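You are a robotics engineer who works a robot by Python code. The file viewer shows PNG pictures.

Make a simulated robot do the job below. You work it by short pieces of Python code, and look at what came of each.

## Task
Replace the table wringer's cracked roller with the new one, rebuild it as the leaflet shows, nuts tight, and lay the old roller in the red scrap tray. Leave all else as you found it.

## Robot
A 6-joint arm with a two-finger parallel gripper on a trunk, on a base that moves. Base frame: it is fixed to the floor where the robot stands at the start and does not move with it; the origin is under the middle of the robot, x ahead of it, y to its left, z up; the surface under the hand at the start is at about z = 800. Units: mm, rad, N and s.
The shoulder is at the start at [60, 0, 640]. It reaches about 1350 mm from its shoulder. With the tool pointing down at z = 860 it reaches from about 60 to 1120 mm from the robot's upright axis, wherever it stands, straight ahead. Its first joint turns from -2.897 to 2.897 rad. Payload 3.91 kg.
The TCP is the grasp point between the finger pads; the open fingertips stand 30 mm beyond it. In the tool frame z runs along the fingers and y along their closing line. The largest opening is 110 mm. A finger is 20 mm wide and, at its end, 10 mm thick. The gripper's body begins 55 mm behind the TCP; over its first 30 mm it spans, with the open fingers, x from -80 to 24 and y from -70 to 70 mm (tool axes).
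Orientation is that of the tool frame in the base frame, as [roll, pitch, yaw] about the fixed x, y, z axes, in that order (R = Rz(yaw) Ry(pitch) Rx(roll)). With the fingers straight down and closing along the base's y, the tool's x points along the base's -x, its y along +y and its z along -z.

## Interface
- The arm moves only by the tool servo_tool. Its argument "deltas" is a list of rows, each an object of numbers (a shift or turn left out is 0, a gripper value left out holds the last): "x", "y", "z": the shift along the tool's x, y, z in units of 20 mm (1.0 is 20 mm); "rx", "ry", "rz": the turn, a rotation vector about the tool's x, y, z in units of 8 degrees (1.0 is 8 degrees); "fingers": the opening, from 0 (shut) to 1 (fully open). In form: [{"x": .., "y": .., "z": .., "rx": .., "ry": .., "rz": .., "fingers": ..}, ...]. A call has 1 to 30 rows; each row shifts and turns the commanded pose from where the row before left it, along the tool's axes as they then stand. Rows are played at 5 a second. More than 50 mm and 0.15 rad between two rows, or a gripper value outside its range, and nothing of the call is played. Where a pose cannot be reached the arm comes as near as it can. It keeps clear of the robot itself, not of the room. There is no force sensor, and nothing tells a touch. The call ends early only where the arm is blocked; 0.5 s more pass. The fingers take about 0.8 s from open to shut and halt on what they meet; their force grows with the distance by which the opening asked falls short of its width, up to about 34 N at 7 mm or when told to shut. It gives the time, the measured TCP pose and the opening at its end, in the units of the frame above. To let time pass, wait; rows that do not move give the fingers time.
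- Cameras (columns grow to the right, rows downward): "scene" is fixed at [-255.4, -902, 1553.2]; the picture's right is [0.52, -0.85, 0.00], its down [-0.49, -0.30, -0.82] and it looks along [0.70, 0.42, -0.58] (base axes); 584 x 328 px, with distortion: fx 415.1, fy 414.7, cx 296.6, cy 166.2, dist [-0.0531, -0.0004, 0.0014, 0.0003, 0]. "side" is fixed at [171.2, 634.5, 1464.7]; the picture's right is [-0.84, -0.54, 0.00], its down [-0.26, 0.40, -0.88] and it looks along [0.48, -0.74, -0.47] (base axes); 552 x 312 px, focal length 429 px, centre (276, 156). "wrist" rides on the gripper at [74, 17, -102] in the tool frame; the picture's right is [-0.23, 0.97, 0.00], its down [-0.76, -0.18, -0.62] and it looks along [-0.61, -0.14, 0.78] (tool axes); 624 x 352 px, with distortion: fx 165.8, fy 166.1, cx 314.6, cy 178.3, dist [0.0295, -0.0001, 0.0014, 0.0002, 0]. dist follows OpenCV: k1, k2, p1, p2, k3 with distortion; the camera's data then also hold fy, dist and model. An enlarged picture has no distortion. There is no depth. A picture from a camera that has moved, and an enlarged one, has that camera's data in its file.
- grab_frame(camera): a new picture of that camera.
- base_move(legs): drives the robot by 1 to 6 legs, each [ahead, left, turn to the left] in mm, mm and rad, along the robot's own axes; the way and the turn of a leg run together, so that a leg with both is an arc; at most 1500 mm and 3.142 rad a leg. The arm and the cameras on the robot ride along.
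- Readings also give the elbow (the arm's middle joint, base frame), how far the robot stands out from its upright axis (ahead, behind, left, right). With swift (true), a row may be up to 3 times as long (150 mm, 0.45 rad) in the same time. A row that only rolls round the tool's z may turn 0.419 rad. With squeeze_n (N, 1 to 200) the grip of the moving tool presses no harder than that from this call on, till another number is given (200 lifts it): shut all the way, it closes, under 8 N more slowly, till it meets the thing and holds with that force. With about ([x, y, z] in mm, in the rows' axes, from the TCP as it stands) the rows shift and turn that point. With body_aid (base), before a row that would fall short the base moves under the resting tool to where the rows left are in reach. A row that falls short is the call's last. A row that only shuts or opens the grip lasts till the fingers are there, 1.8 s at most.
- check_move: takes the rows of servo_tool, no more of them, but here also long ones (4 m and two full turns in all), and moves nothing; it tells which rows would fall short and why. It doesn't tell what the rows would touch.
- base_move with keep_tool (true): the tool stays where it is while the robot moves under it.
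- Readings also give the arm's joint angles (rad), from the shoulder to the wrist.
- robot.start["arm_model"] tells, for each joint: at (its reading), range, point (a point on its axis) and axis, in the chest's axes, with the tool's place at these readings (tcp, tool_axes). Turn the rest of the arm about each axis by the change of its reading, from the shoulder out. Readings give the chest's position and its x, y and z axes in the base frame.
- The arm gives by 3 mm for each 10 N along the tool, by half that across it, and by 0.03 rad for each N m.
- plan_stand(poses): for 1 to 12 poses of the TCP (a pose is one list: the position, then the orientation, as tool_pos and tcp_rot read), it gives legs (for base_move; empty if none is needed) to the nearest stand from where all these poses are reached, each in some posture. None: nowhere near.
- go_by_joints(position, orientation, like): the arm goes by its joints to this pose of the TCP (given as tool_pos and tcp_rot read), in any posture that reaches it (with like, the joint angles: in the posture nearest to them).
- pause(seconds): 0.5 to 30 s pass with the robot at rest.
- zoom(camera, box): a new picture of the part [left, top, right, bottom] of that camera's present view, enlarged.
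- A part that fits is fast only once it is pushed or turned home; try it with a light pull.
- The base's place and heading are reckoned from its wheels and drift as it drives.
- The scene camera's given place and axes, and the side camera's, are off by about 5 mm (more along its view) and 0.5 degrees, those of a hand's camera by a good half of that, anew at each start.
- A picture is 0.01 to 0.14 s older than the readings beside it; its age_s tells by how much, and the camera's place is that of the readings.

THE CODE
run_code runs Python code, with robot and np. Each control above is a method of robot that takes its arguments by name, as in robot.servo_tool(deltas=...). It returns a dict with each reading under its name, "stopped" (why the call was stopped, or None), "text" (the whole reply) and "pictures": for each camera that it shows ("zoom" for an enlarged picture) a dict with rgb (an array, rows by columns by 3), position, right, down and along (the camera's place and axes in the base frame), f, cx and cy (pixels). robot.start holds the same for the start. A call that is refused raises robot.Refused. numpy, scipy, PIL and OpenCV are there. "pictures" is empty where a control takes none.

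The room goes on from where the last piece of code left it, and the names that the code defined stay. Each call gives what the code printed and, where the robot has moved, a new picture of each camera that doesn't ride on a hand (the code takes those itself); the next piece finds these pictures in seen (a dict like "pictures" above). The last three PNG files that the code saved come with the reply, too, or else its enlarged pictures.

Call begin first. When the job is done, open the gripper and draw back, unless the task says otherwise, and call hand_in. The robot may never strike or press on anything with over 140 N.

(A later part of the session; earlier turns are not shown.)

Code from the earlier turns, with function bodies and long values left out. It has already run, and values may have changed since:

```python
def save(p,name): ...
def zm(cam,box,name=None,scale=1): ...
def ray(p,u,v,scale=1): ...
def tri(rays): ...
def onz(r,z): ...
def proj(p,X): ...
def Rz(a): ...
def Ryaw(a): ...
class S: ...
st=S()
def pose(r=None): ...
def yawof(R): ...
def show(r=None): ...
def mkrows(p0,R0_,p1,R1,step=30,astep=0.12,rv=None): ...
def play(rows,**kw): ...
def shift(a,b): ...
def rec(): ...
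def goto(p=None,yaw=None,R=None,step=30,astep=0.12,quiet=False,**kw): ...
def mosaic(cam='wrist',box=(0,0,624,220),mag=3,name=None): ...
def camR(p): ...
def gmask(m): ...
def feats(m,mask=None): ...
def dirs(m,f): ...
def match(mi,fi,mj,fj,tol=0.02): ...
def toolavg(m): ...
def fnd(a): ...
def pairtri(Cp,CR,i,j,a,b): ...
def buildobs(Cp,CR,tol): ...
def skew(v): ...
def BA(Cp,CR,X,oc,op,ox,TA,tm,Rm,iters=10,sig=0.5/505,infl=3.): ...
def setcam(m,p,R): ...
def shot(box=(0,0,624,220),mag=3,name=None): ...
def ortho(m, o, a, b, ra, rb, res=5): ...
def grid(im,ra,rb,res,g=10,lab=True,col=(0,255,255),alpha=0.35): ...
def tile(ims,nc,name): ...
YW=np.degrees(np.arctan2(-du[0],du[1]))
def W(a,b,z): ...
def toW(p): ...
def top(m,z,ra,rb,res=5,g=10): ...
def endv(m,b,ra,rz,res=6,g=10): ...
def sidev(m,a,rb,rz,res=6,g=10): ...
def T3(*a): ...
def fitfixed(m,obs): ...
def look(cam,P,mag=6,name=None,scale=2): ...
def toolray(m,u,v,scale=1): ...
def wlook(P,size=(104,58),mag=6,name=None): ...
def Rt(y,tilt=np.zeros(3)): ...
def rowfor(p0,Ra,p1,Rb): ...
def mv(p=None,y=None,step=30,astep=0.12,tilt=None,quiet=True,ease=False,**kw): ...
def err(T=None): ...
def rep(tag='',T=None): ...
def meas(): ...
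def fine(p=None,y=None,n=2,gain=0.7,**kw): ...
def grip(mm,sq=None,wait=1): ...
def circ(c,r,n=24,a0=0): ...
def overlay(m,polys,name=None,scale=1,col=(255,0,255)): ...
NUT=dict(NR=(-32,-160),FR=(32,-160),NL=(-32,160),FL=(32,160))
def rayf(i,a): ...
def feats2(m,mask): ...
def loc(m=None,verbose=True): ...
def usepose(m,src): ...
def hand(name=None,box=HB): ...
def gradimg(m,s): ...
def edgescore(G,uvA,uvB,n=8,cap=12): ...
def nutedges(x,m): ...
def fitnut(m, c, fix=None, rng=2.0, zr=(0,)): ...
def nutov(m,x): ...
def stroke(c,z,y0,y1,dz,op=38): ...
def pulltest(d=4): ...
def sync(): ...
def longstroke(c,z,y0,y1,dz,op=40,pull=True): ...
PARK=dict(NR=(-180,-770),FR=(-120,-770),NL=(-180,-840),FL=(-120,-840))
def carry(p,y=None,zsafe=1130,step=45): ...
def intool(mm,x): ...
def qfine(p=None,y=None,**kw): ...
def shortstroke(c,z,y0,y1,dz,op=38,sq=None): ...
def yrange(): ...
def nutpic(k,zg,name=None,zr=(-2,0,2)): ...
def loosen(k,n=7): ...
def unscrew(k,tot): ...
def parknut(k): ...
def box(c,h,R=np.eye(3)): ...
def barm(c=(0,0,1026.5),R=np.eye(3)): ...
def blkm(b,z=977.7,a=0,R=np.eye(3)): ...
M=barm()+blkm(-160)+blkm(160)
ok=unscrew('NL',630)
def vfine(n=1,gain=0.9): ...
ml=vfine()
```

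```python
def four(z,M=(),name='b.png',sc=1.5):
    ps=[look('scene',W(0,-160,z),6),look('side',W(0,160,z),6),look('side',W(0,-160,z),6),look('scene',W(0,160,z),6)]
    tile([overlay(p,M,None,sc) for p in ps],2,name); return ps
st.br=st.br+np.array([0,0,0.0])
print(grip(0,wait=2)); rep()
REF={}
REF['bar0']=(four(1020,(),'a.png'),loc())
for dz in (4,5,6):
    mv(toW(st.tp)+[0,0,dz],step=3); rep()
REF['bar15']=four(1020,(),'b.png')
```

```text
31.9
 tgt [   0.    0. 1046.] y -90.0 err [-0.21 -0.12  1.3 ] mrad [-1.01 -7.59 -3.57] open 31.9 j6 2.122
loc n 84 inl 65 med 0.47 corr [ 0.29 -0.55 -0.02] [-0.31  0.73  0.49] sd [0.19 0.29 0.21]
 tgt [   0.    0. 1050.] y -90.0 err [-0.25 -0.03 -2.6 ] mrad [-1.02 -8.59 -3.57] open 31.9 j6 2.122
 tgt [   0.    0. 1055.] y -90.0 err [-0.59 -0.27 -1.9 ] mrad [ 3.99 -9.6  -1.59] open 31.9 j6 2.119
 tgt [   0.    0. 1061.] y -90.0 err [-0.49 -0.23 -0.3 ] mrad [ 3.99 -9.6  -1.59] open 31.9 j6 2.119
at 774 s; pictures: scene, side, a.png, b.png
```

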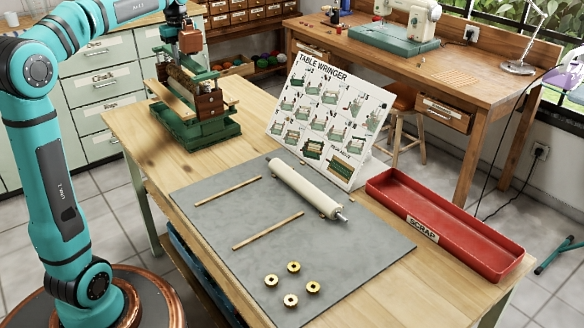

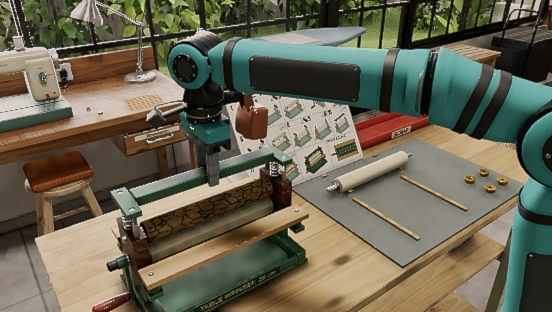

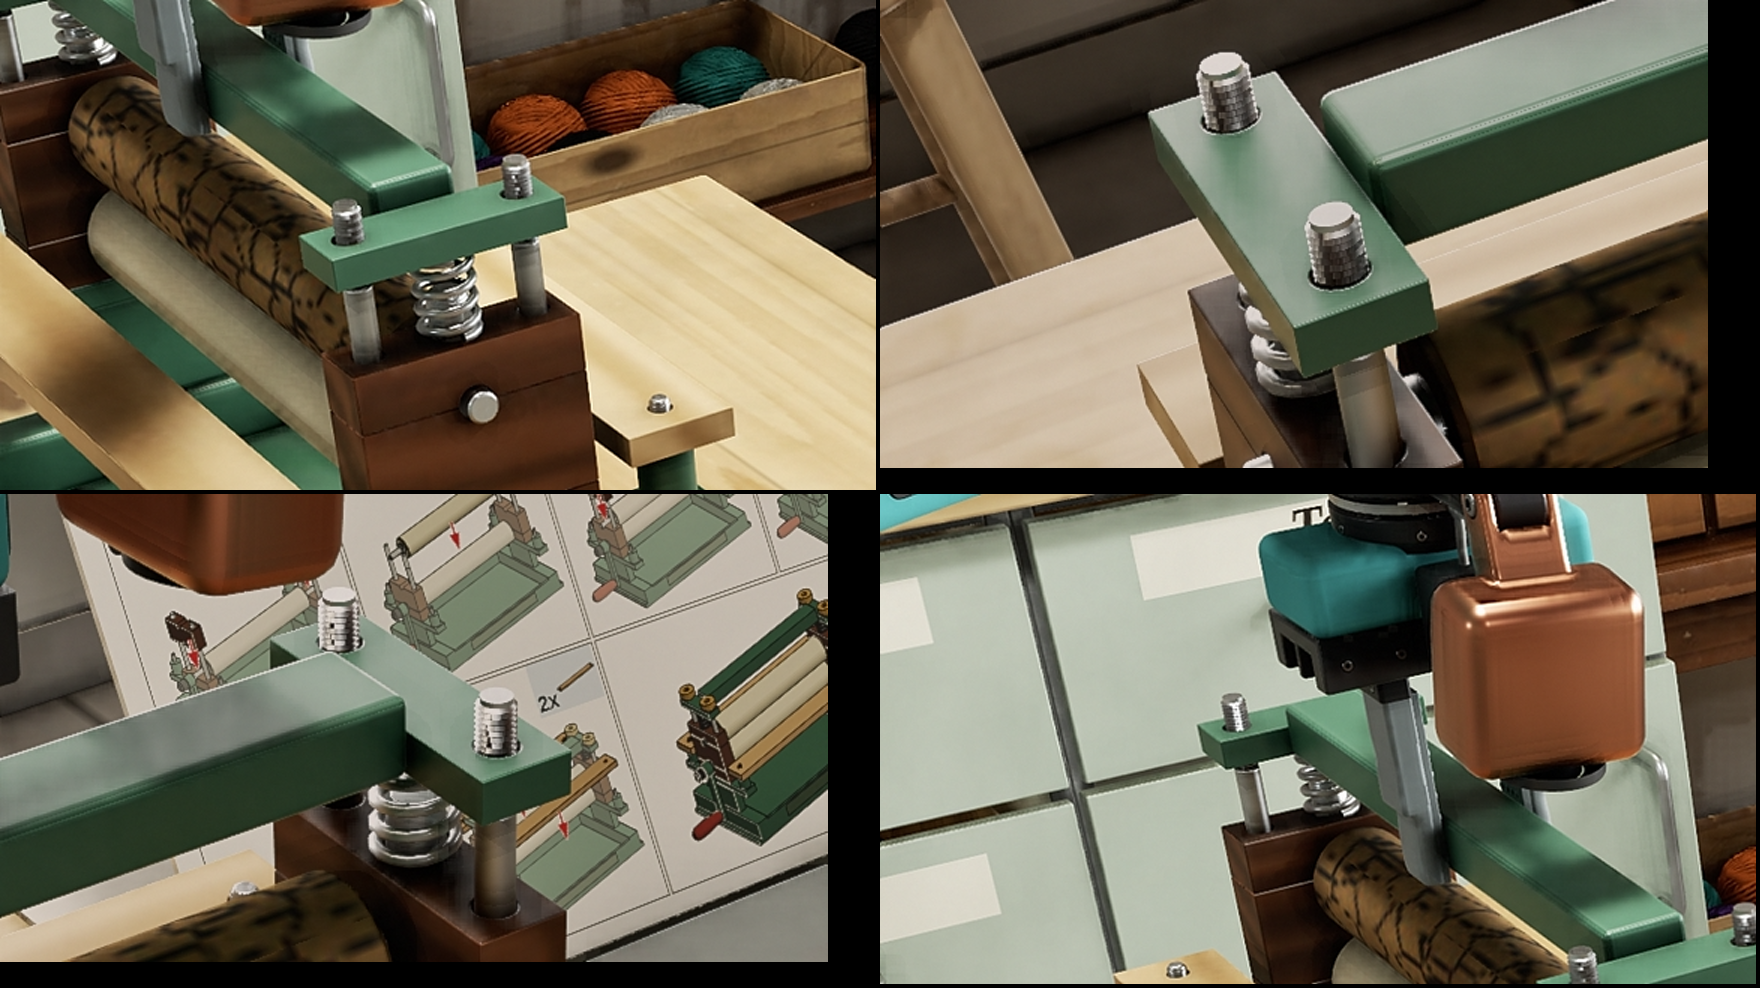

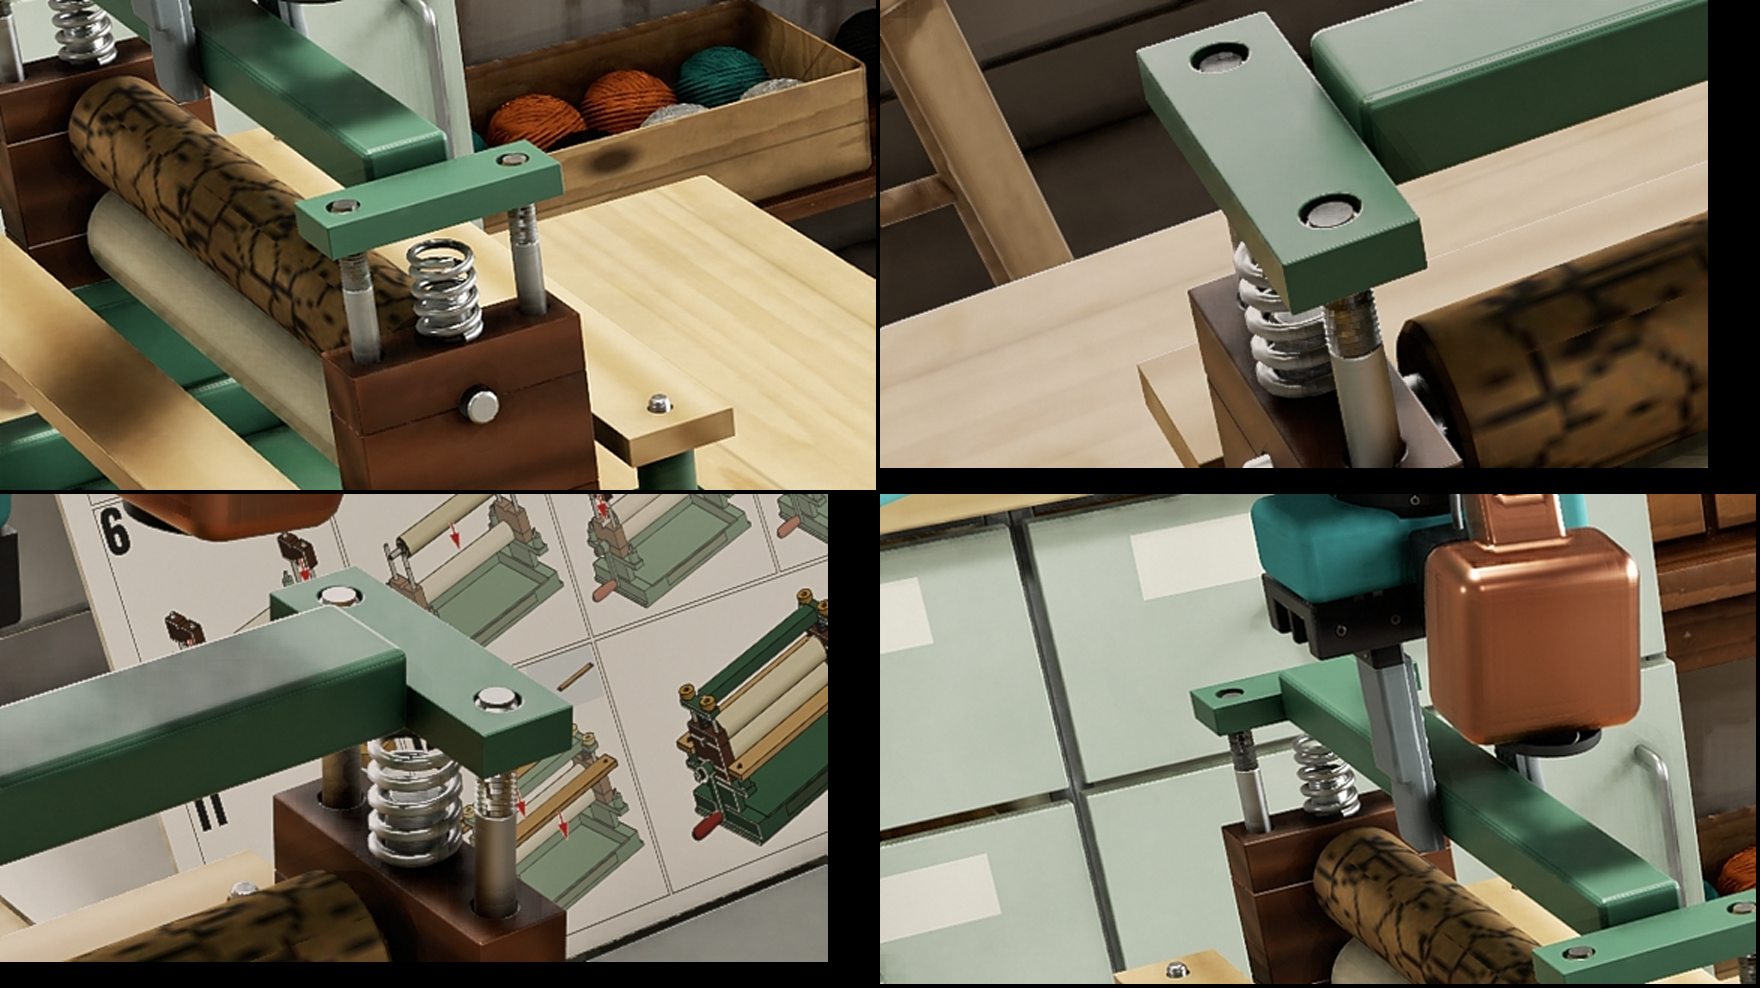

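```python
mv(toW(st.tp)+[0,0,7],step=3); rep(); REF['bar22']=four(1030,(),'a.png')
mv(toW(st.tp)+[0,0,7],step=3); rep(); REF['bar29']=four(1030,(),'a.png')
mv(toW(st.tp)+[0,0,40],step=8); rep(); four(1050,(),'b.png');
```

```text
tgt [   0.    0. 1068.] y -90.0 err [-1.61 -1.21 -0.8 ] mrad [ 3.98 -8.6  -4.59] open 31.9 j6 2.119
 tgt [   0.    0. 1075.] y -90.0 err [-1.43 -1.14 -2.8 ] mrad [ 3.98 -8.6  -4.59] open 31.9 j6 2.121
 tgt [   0.    0. 1115.] y -90.0 err [-0.48 -1.63 -0.6 ] mrad [ 3.98 -8.6  -4.59] open 31.9 j6 2.121
at 778 s; pictures: scene, side, a.png, b.png
```

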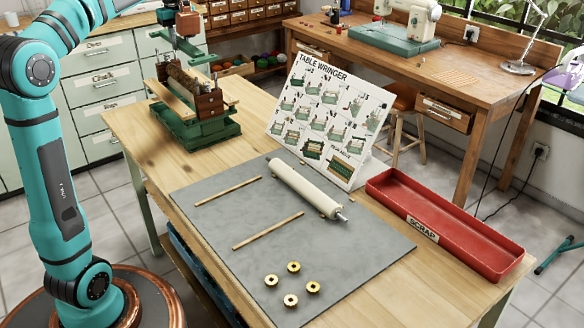

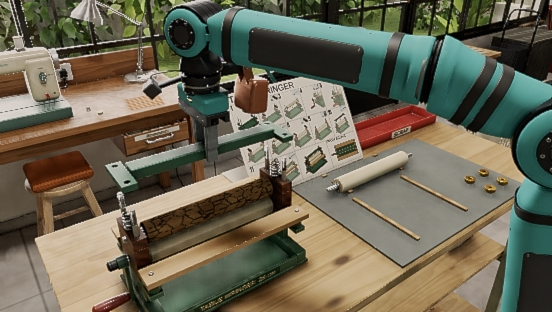

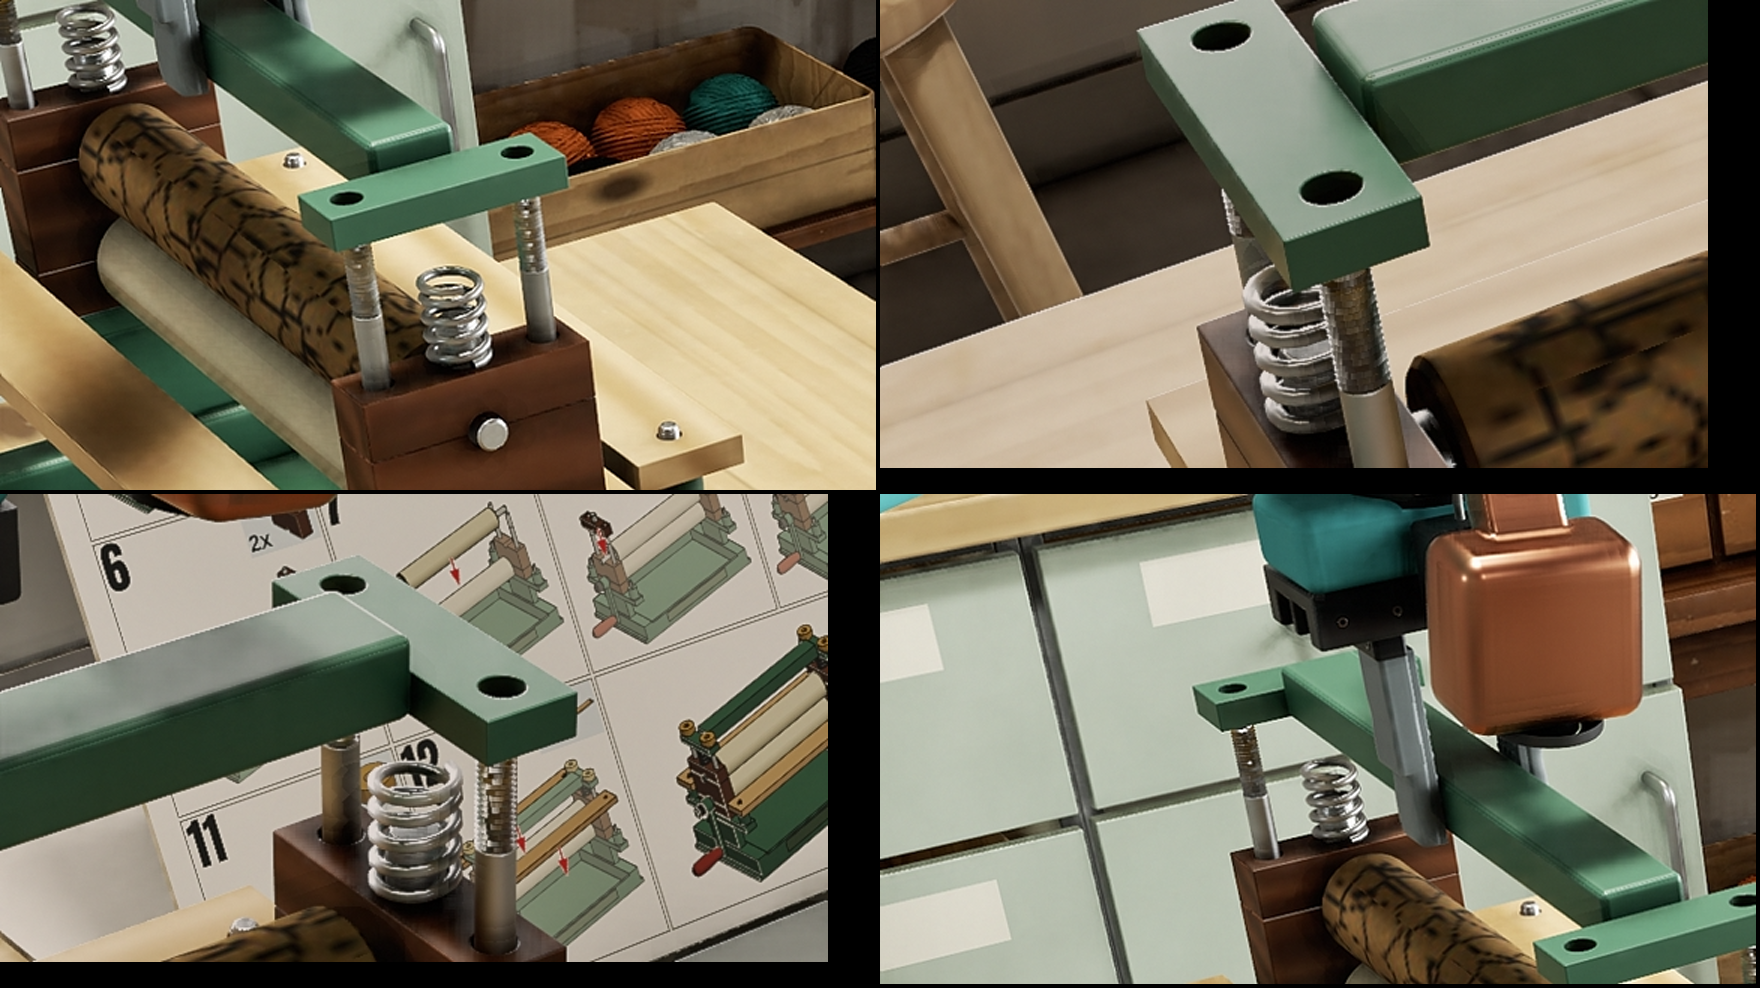

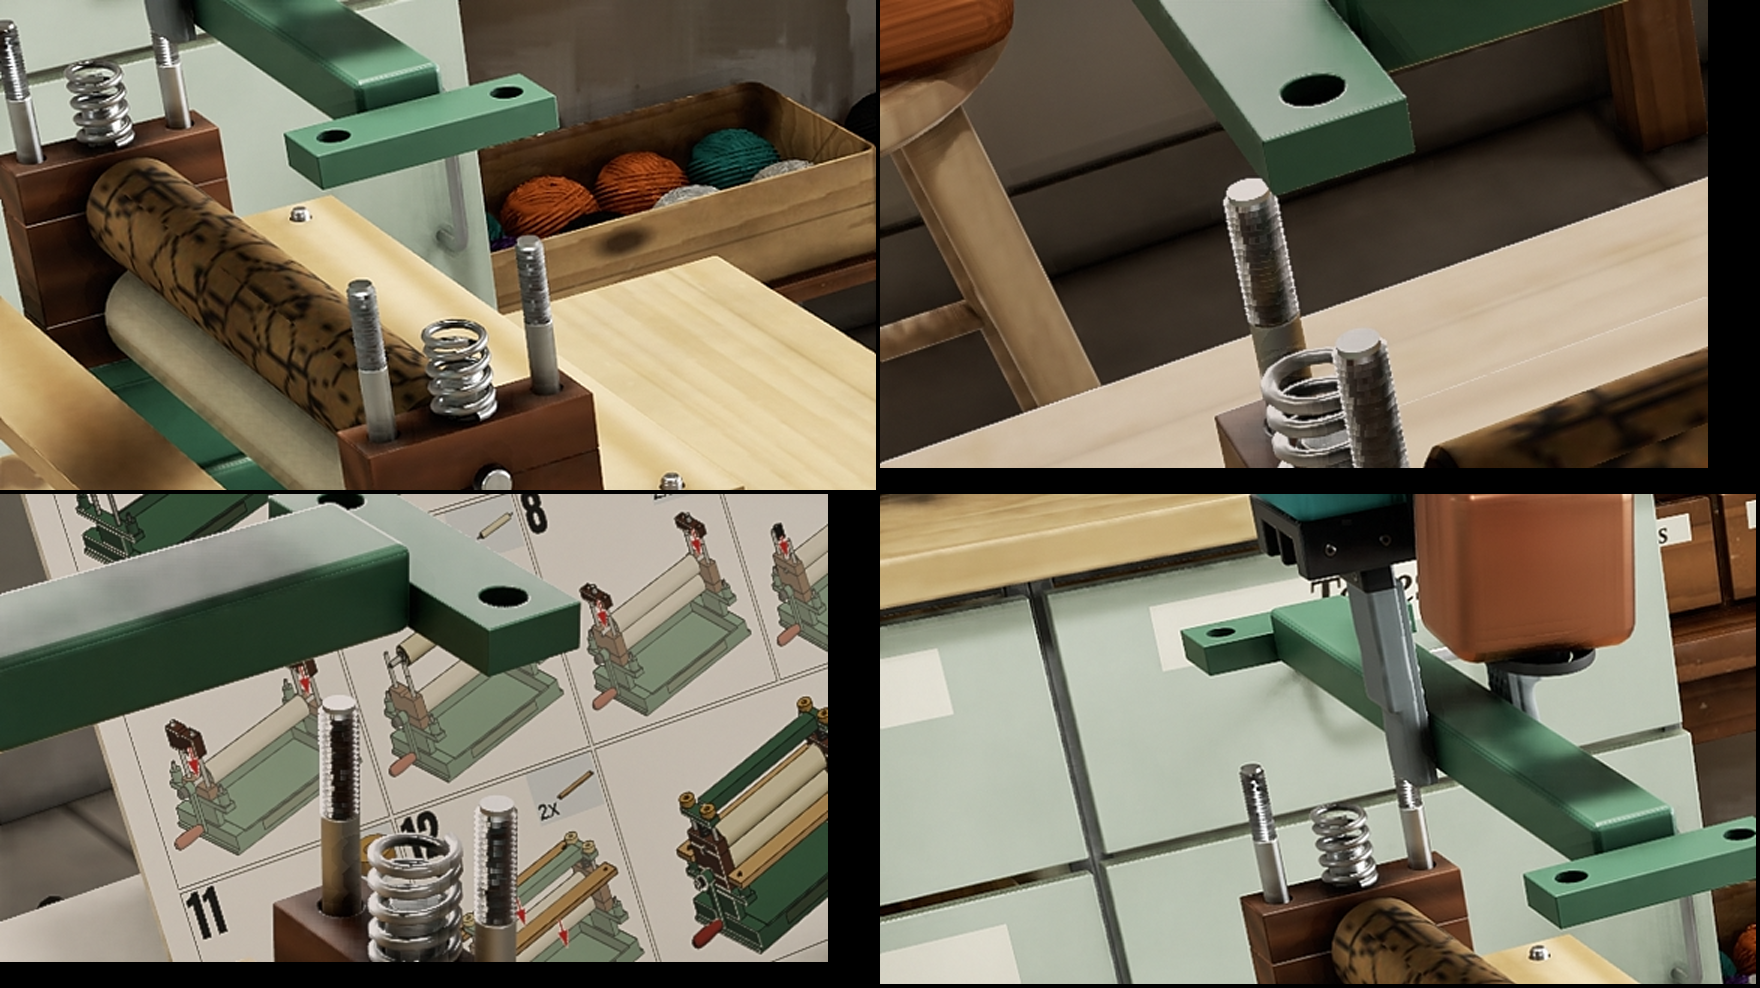

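```python
def touchdown(p,z0,zmin,stepz=2,thr=2.0):
    """lower in steps until the hand stays behind its command; returns the measured z"""
    mv((p[0],p[1],z0),step=8); base=err(meas())[0][2]; z=z0
    while z>zmin:
        z-=stepz; mv((p[0],p[1],z),step=3); e=err(meas())[0][2]-base; print('  z %.1f lag %.1f'%(z,e))
        if e>thr: break
    return z+e+base
BARP=(-70,-533)
carry((*BARP,875),-90,zsafe=1135,step=35); fine(n=2)
look('scene',W(*BARP,830),2.5,'a.png')
zb=touchdown(BARP,848,834); print(zb); rep()
look('side',W(*BARP,830),3,'b.png');
```

```text
fine tgt [ -70. -533.  875.] y -90.0 err [ 0.99 -0.09 -0.45] mrad [-1.67 -1.93  3.39] open 31.9 j6 1.14
  z 846.0 lag 0.9
  z 844.0 lag 0.4
  z 842.0 lag 1.1
  z 840.0 lag 3.1
842.927316197062
 tgt [ -70. -533.  840.] y -90.0 err [ 0.63 -1.55  3.4 ] mrad [-5.   -0.6   3.43] open 31.9 j6 1.14
at 792 s; pictures: scene, side, a.png, b.png
```

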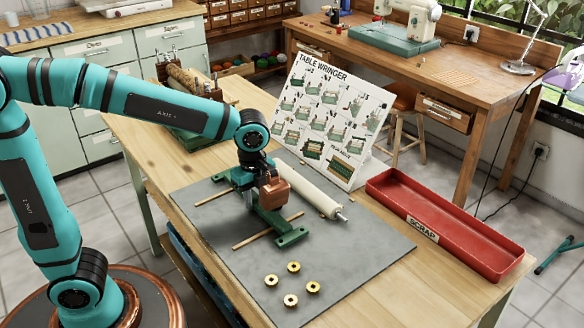

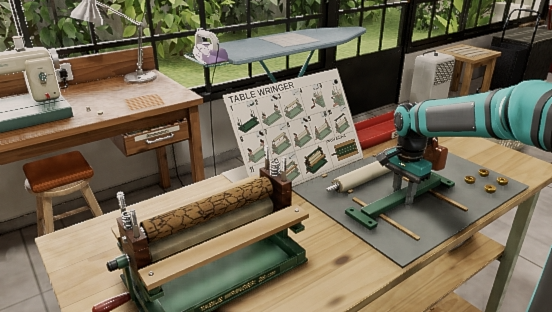

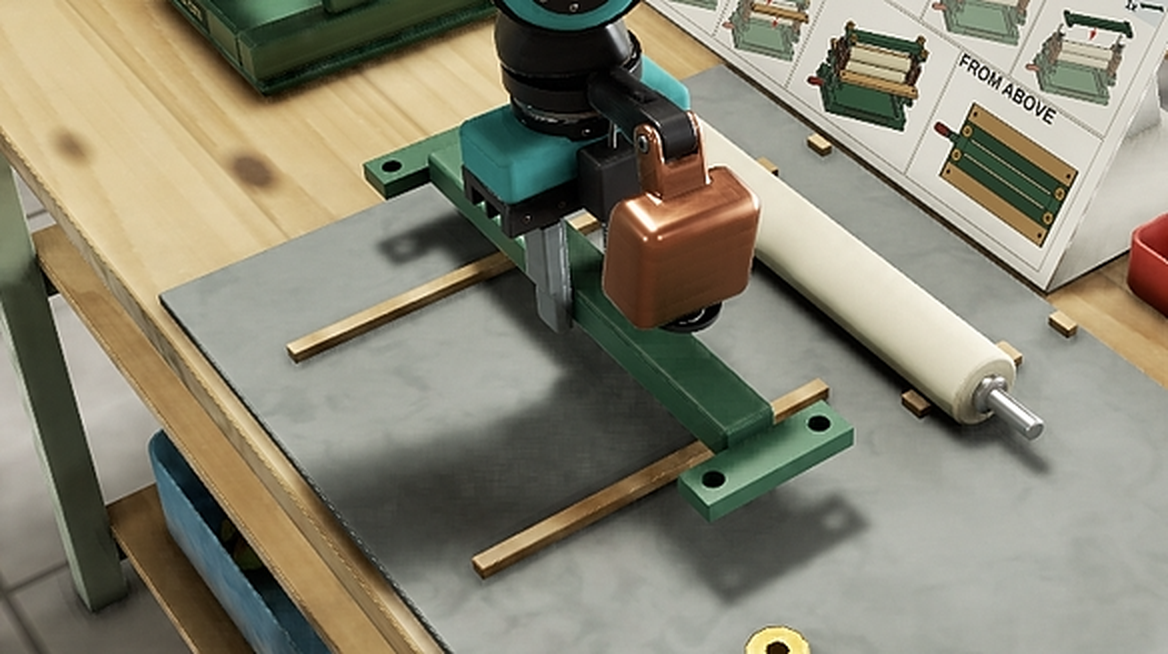

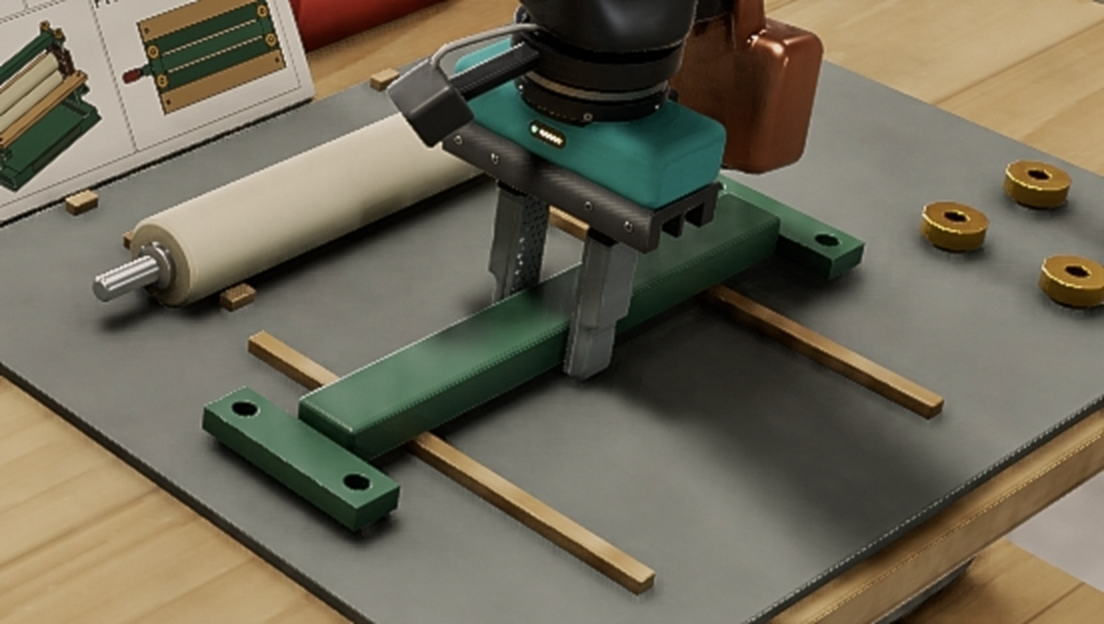

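```python
mv((*BARP,842),step=3); BART=meas(); print(toW(BART[0]),yawof(BART[1])-YW)
grip(50); sync(); mv((*BARP,900),step=15)
carry((0,-160,1085),0); grip(36); fine(n=2)
ml=loc(); mm=usepose(wlook(W(0,-160,1010),(104,110)),ml)
def sprm(a,b,z0=988.7,h=31.8): return [circ((a,b,z0),11.5),circ((a,b,z0+h),11.5)]
def studm(b): return [circ((a,b,1045),4) for a in (-32,32)]+[circ((a,b,988.7),6) for a in (-32,32)]
overlay(mm,sprm(0,-160)+blkm(-160)+studm(-160),'a.png',1.5); save(mm,'b.png')
```

```text
[ -69.26 -533.23  842.9 ] -89.52704293531586
fine tgt [  -0. -160. 1085.] y 0.0 err [-0.06  0.01  0.07] mrad [ 0.15 -3.27  5.02] open 35.6 j6 0.291
loc n 230 inl 196 med 0.34 corr [ 0.04  1.03 -0.02] [-0.67  1.33  0.57] sd [0.18 0.15 0.17]
at 805 s; pictures: scene, side, a.png, b.png
```

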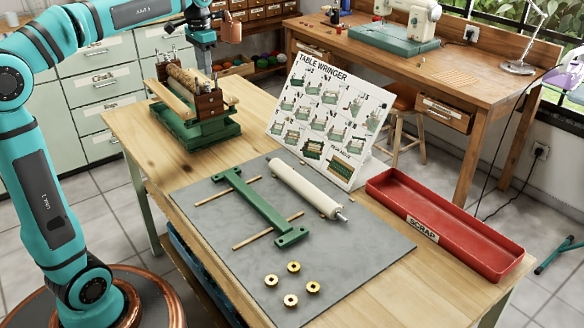

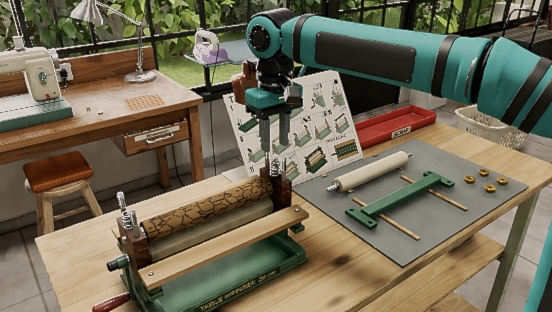

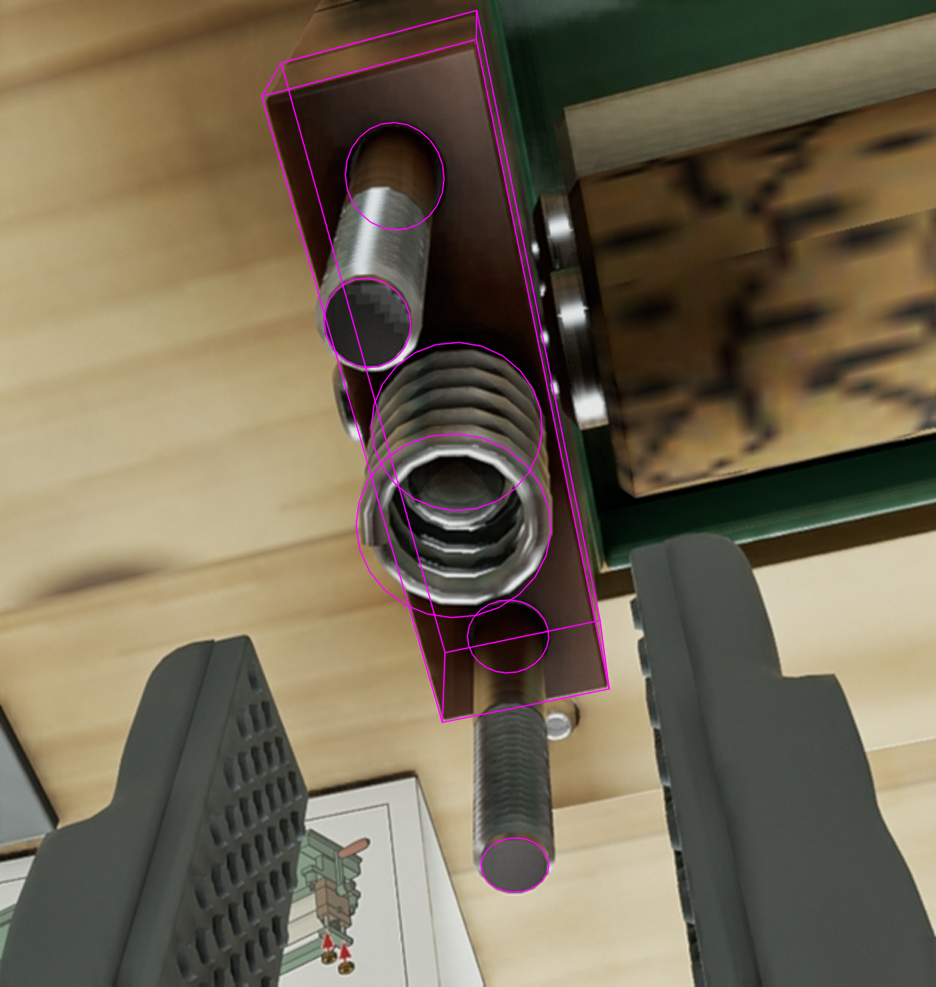

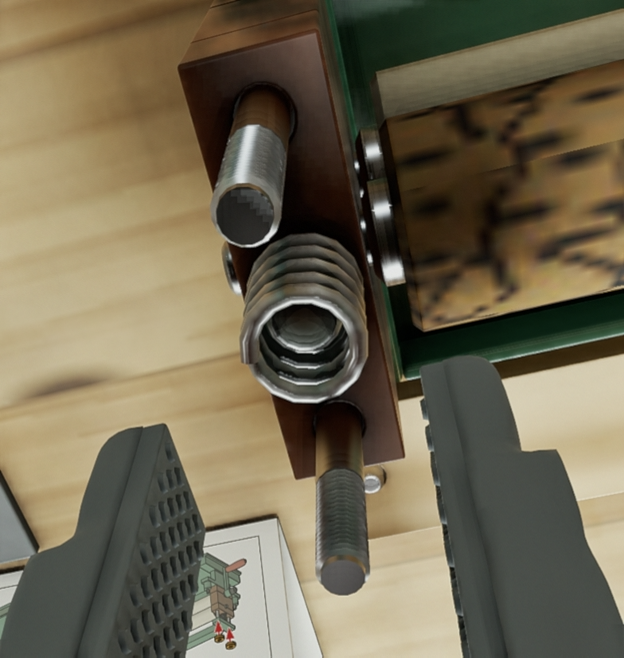

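```python
fine((0,-160,1031),0,n=1,step=12)
print(grip(0,sq=20,wait=2)); rep(); REF['sprR']=hand()
mv((0,-160,1041),step=4); rep(); mv((0,-160,1055),step=5); rep()
mm=hand(); tile([REF['sprR']['rgb'],mm['rgb']],2,'a.png'); look('scene',W(0,-160,1020),6,'b.png'); look('side',W(0,-160,1020),6,'c.png');
```

```text
fine tgt [  -0. -160. 1031.] y 0.0 err [-0.79  0.41  0.18] mrad [ 0.48 -2.33  5.2 ] open 35.6 j6 0.293
22.3
 tgt [  -0. -160. 1031.] y 0.0 err [-0.09 -0.33  0.8 ] mrad [-0.59  3.   -2.36] open 22.3 j6 0.297
 tgt [  -0. -160. 1041.] y 0.0 err [ 1.28 -1.08  0.4 ] mrad [-0.59  1.   -2.37] open 22.3 j6 0.298
 tgt [  -0. -160. 1055.] y 0.0 err [ 0.28 -0.72 -1.4 ] mrad [-0.59  1.   -2.37] open 22.3 j6 0.297
at 811 s; pictures: scene, side, a.png, b.png, c.png
```

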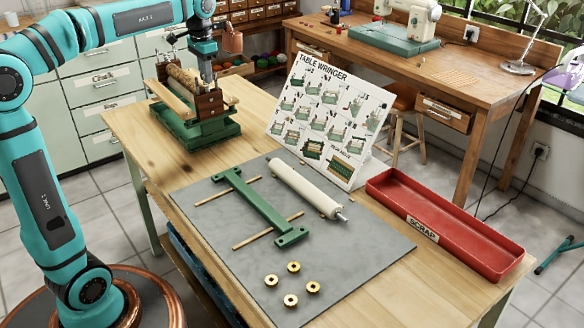

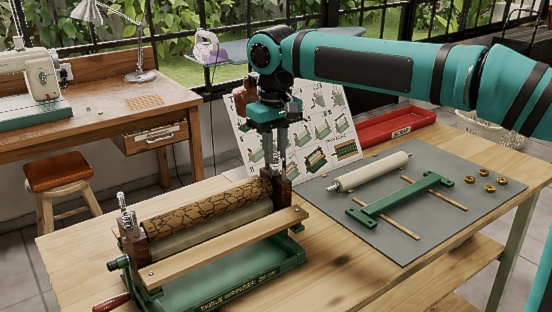

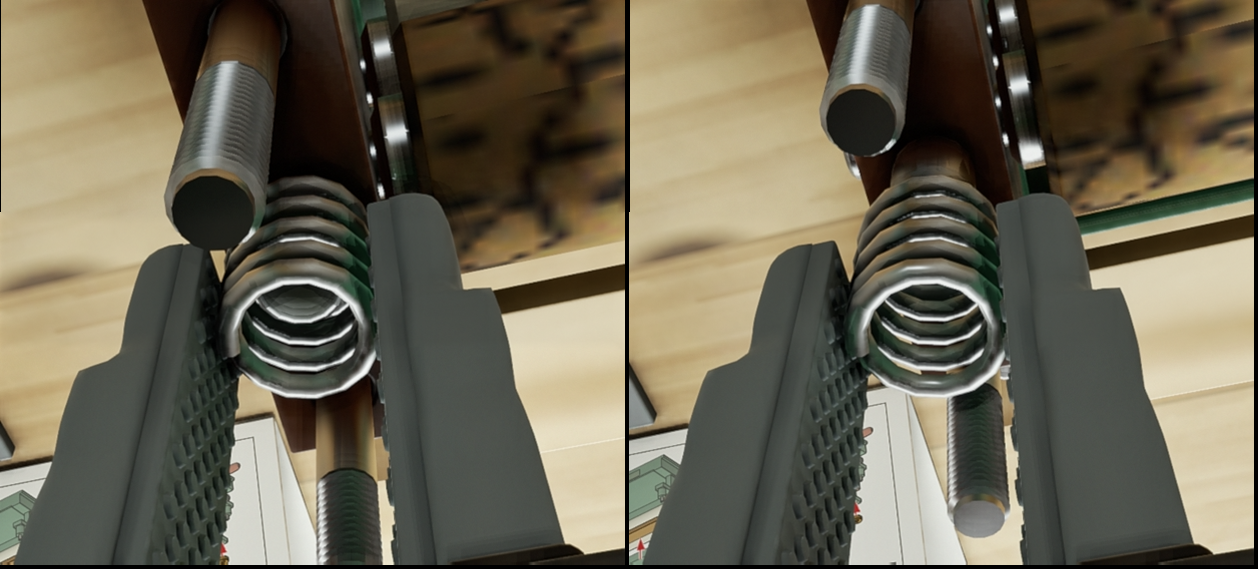

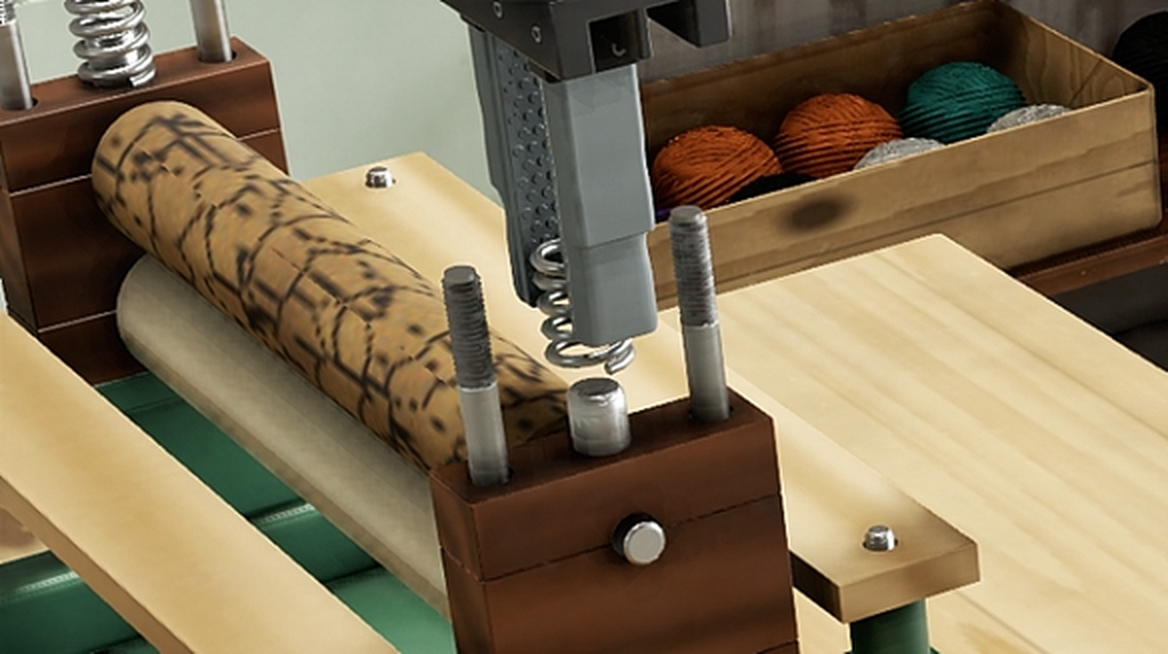

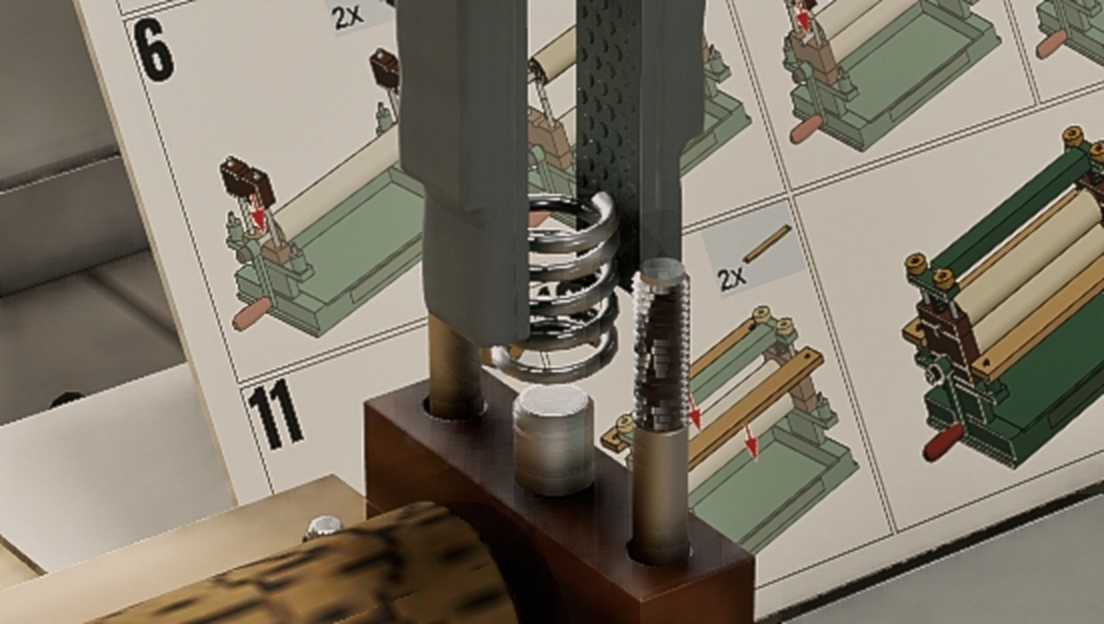

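```python
SPR=dict(R=(-50,-770),L=(-50,-840)); SPT={}
def parkspring(k):
    carry((*SPR[k],870),0); fine(n=2)
    z=touchdown(SPR[k],853,845,1.5,1.6); print('contact',z)
    mv((*SPR[k],z-0.7),step=3); SPT[k]=meas(); print(toW(SPT[k][0]))
    grip(27); grip(38); sync(); mv((*SPR[k],885),step=10)
    mm=hand(); return overlay(mm,sprm(*SPR[k],z0=807))
im=parkspring('R')
carry((0,160,1085),0); grip(36); fine(n=2)
ml=loc(); mm=usepose(wlook(W(0,160,1010),(104,110)),ml)
tile([im,overlay(mm,sprm(0,160)+blkm(160)+studm(160))],2,'a.png')
```

```text
fine tgt [ -50. -770.  870.] y 0.0 err [ 0.54 -0.37 -0.66] mrad [-0.44  1.66 -2.25] open 22.3 j6 -0.747
  z 851.5 lag -1.3
  z 850.0 lag 1.1
  z 848.5 lag 2.6
contact 851.8723239508477
[ -47.96 -769.62  851.65]
fine tgt [   0.  160. 1085.] y 0.0 err [-0.66  0.33 -0.73] mrad [ 4.37 -0.08 -1.66] open 36.2 j6 0.74
loc n 97 inl 72 med 0.60 corr [-0.55  0.07  0.61] [0.43 0.15 0.33] sd [0.21 0.25 0.2 ]
at 842 s; pictures: scene, side, a.png
```

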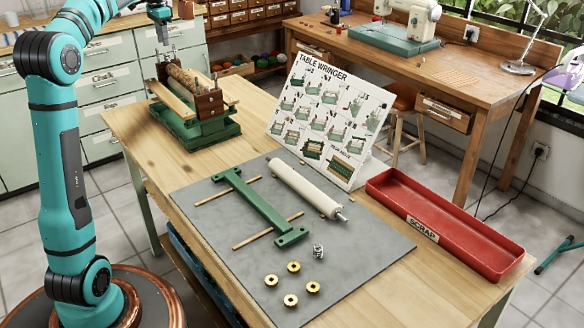

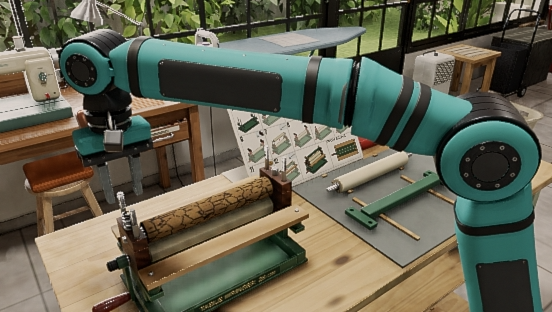

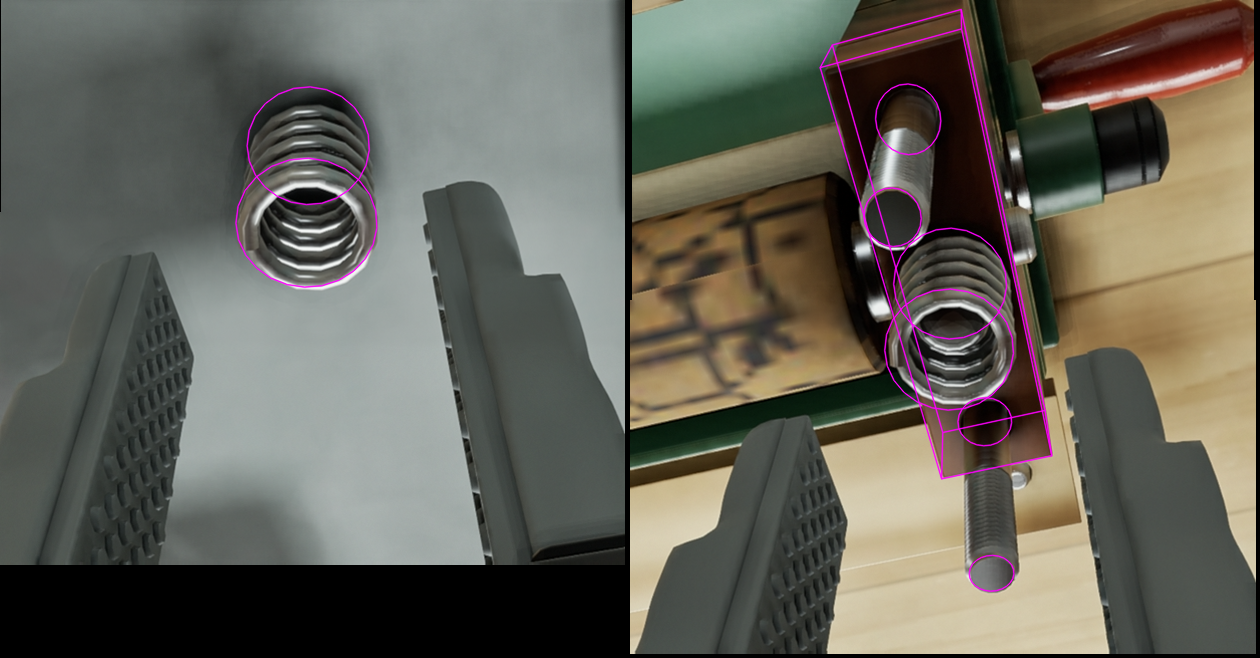

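```python
fine((0,160,1031),0,n=1,step=12)
print(grip(0,sq=20,wait=2)); rep(); REF['sprL']=hand()
mv((0,160,1041),step=4); rep(); mv((0,160,1055),step=5); rep()
mm=hand(); look('side',W(0,160,1020),6,'b.png')
im=parkspring('L'); tile([REF['sprL']['rgb'],mm['rgb'],im],3,'a.png')
```

```text
fine tgt [   0.  160. 1031.] y 0.0 err [-0.58  0.71 -1.  ] mrad [-7.53 -0.85 -1.58] open 36.2 j6 0.742
22.7
 tgt [   0.  160. 1031.] y 0.0 err [-0.44  0.36 -0.7 ] mrad [-7.59 -1.99 -1.37] open 22.7 j6 0.742
 tgt [   0.  160. 1041.] y 0.0 err [-0.91  0.17 -0.7 ] mrad [-7.59 -1.99 -1.37] open 22.6 j6 0.742
 tgt [   0.  160. 1055.] y 0.0 err [-2.97  0.22  0.9 ] mrad [-7.59 -1.99 -1.37] open 22.6 j6 0.744
fine tgt [ -50. -840.  870.] y 0.0 err [ 1.72 -1.34  0.83] mrad [ 2.05  5.58 -0.77] open 22.6 j6 -0.819
  z 851.5 lag 1.3
  z 850.0 lag 1.1
  z 848.5 lag 0.7
  z 847.0 lag 1.9
contact 850.0317144017565
[ -48.49 -840.78  850.08]
at 868 s; pictures: scene, side, b.png, a.png
```

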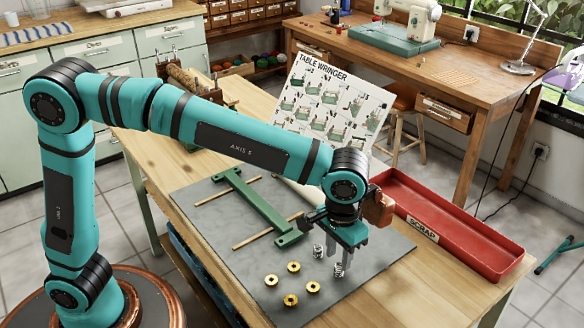

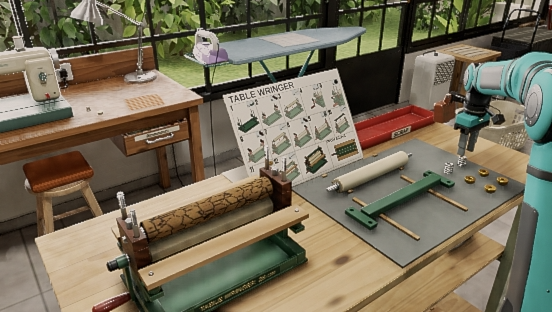

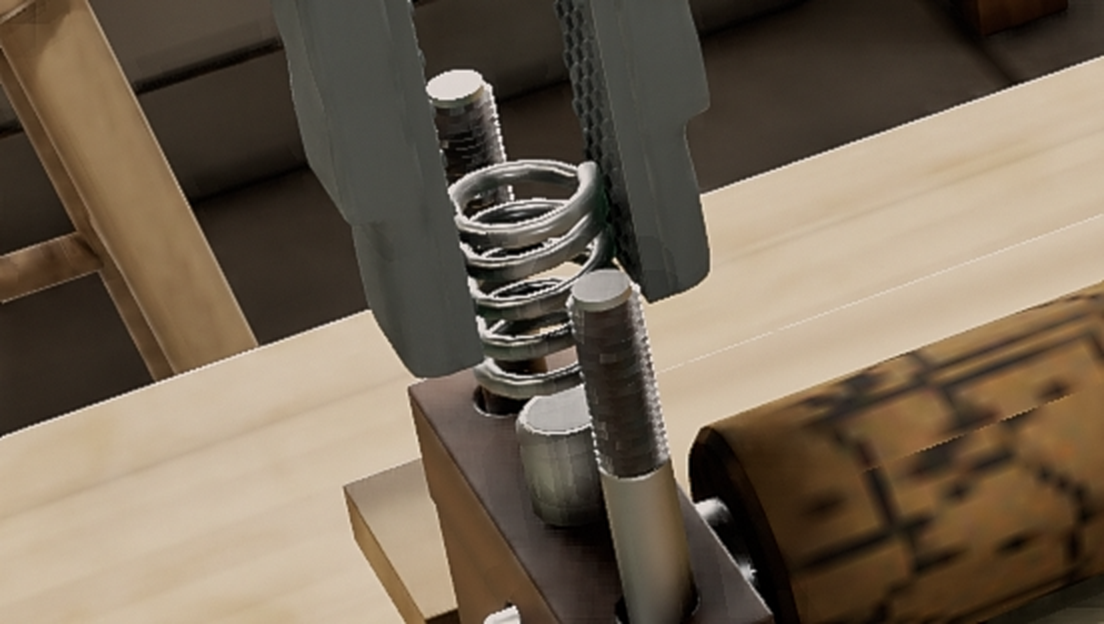

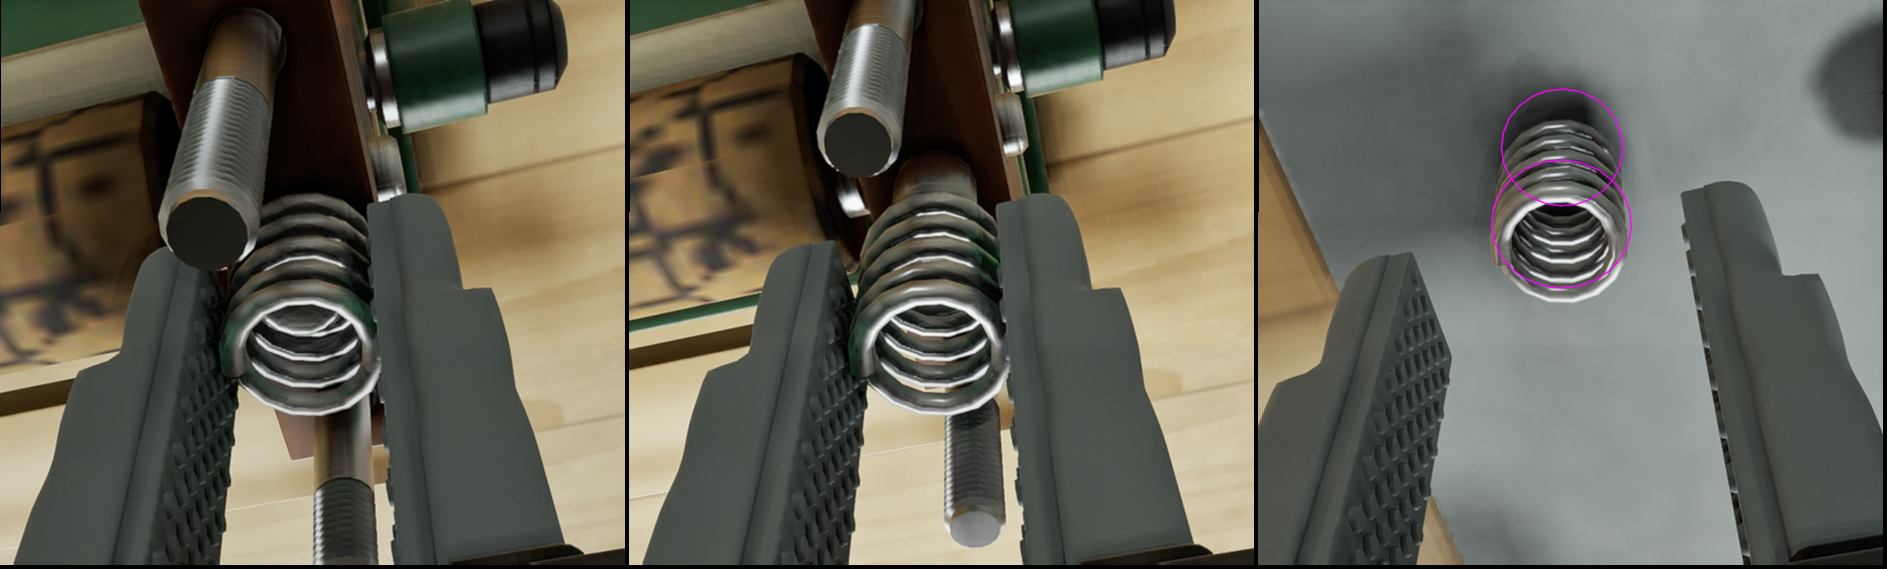

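```python
carry((0,-160,1090),90); grip(104,sq=200); fine(n=2)
mv((0,-160,1020),step=15); fine((0,-160,1001.5),n=1,step=8)
BB=(225,70,400,200)
ml=vfine(); 
print(grip(0,wait=2)); rep()
ml=loc(); mm=usepose(shot(BB,5),ml); REF['blkR']=mm; rep('vis',ml['T'])
overlay(mm,blkm(-160)+studm(-160),'a.png'); look('scene',W(0,-160,1010),6,'b.png');
```

```text
fine tgt [  -0. -160. 1090.] y 90.0 err [-0.2  -0.48 -0.32] mrad [ 2.04 -0.79 -5.38] open 104.2 j6 -1.272
fine tgt [  -0.  -160.  1001.5] y 90.0 err [-0.28 -0.86 -0.32] mrad [ 1.79 -1.77 -5.35] open 104.2 j6 -1.272
vis tgt [  -0.  -160.  1001.5] y 90.0 err [-0.39 -0.41 -0.32] mrad [ 1.57 -2.68 -4.49] open 104.2 j6 -1.272
loc n 158 inl 78 med 1.05 corr [-0.28  0.62 -0.09] [0.15 0.51 0.51] sd [0.19 0.15 0.16]
vis tgt [  -0.  -160.  1001.5] y 90.0 err [ 0.7  -0.13 -0.63] mrad [ 1.37 -1.81  3.33] open 104.2 j6 -1.279
86.9
 tgt [  -0.  -160.  1001.5] y 90.0 err [ 0.05 -1.78 -0.7 ] mrad [ 2.   -0.59  4.02] open 86.9 j6 -1.281
loc n 157 inl 76 med 1.02 corr [-0.23  0.63 -0.04] [0.35 0.06 0.15] sd [0.21 0.17 0.17]
vis tgt [  -0.  -160.  1001.5] y 90.0 err [ 0.52 -0.52 -0.69] mrad [ 1.64 -0.82  4.46] open 86.9 j6 -1.281
at 884 s; pictures: scene, side, a.png, b.png
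```

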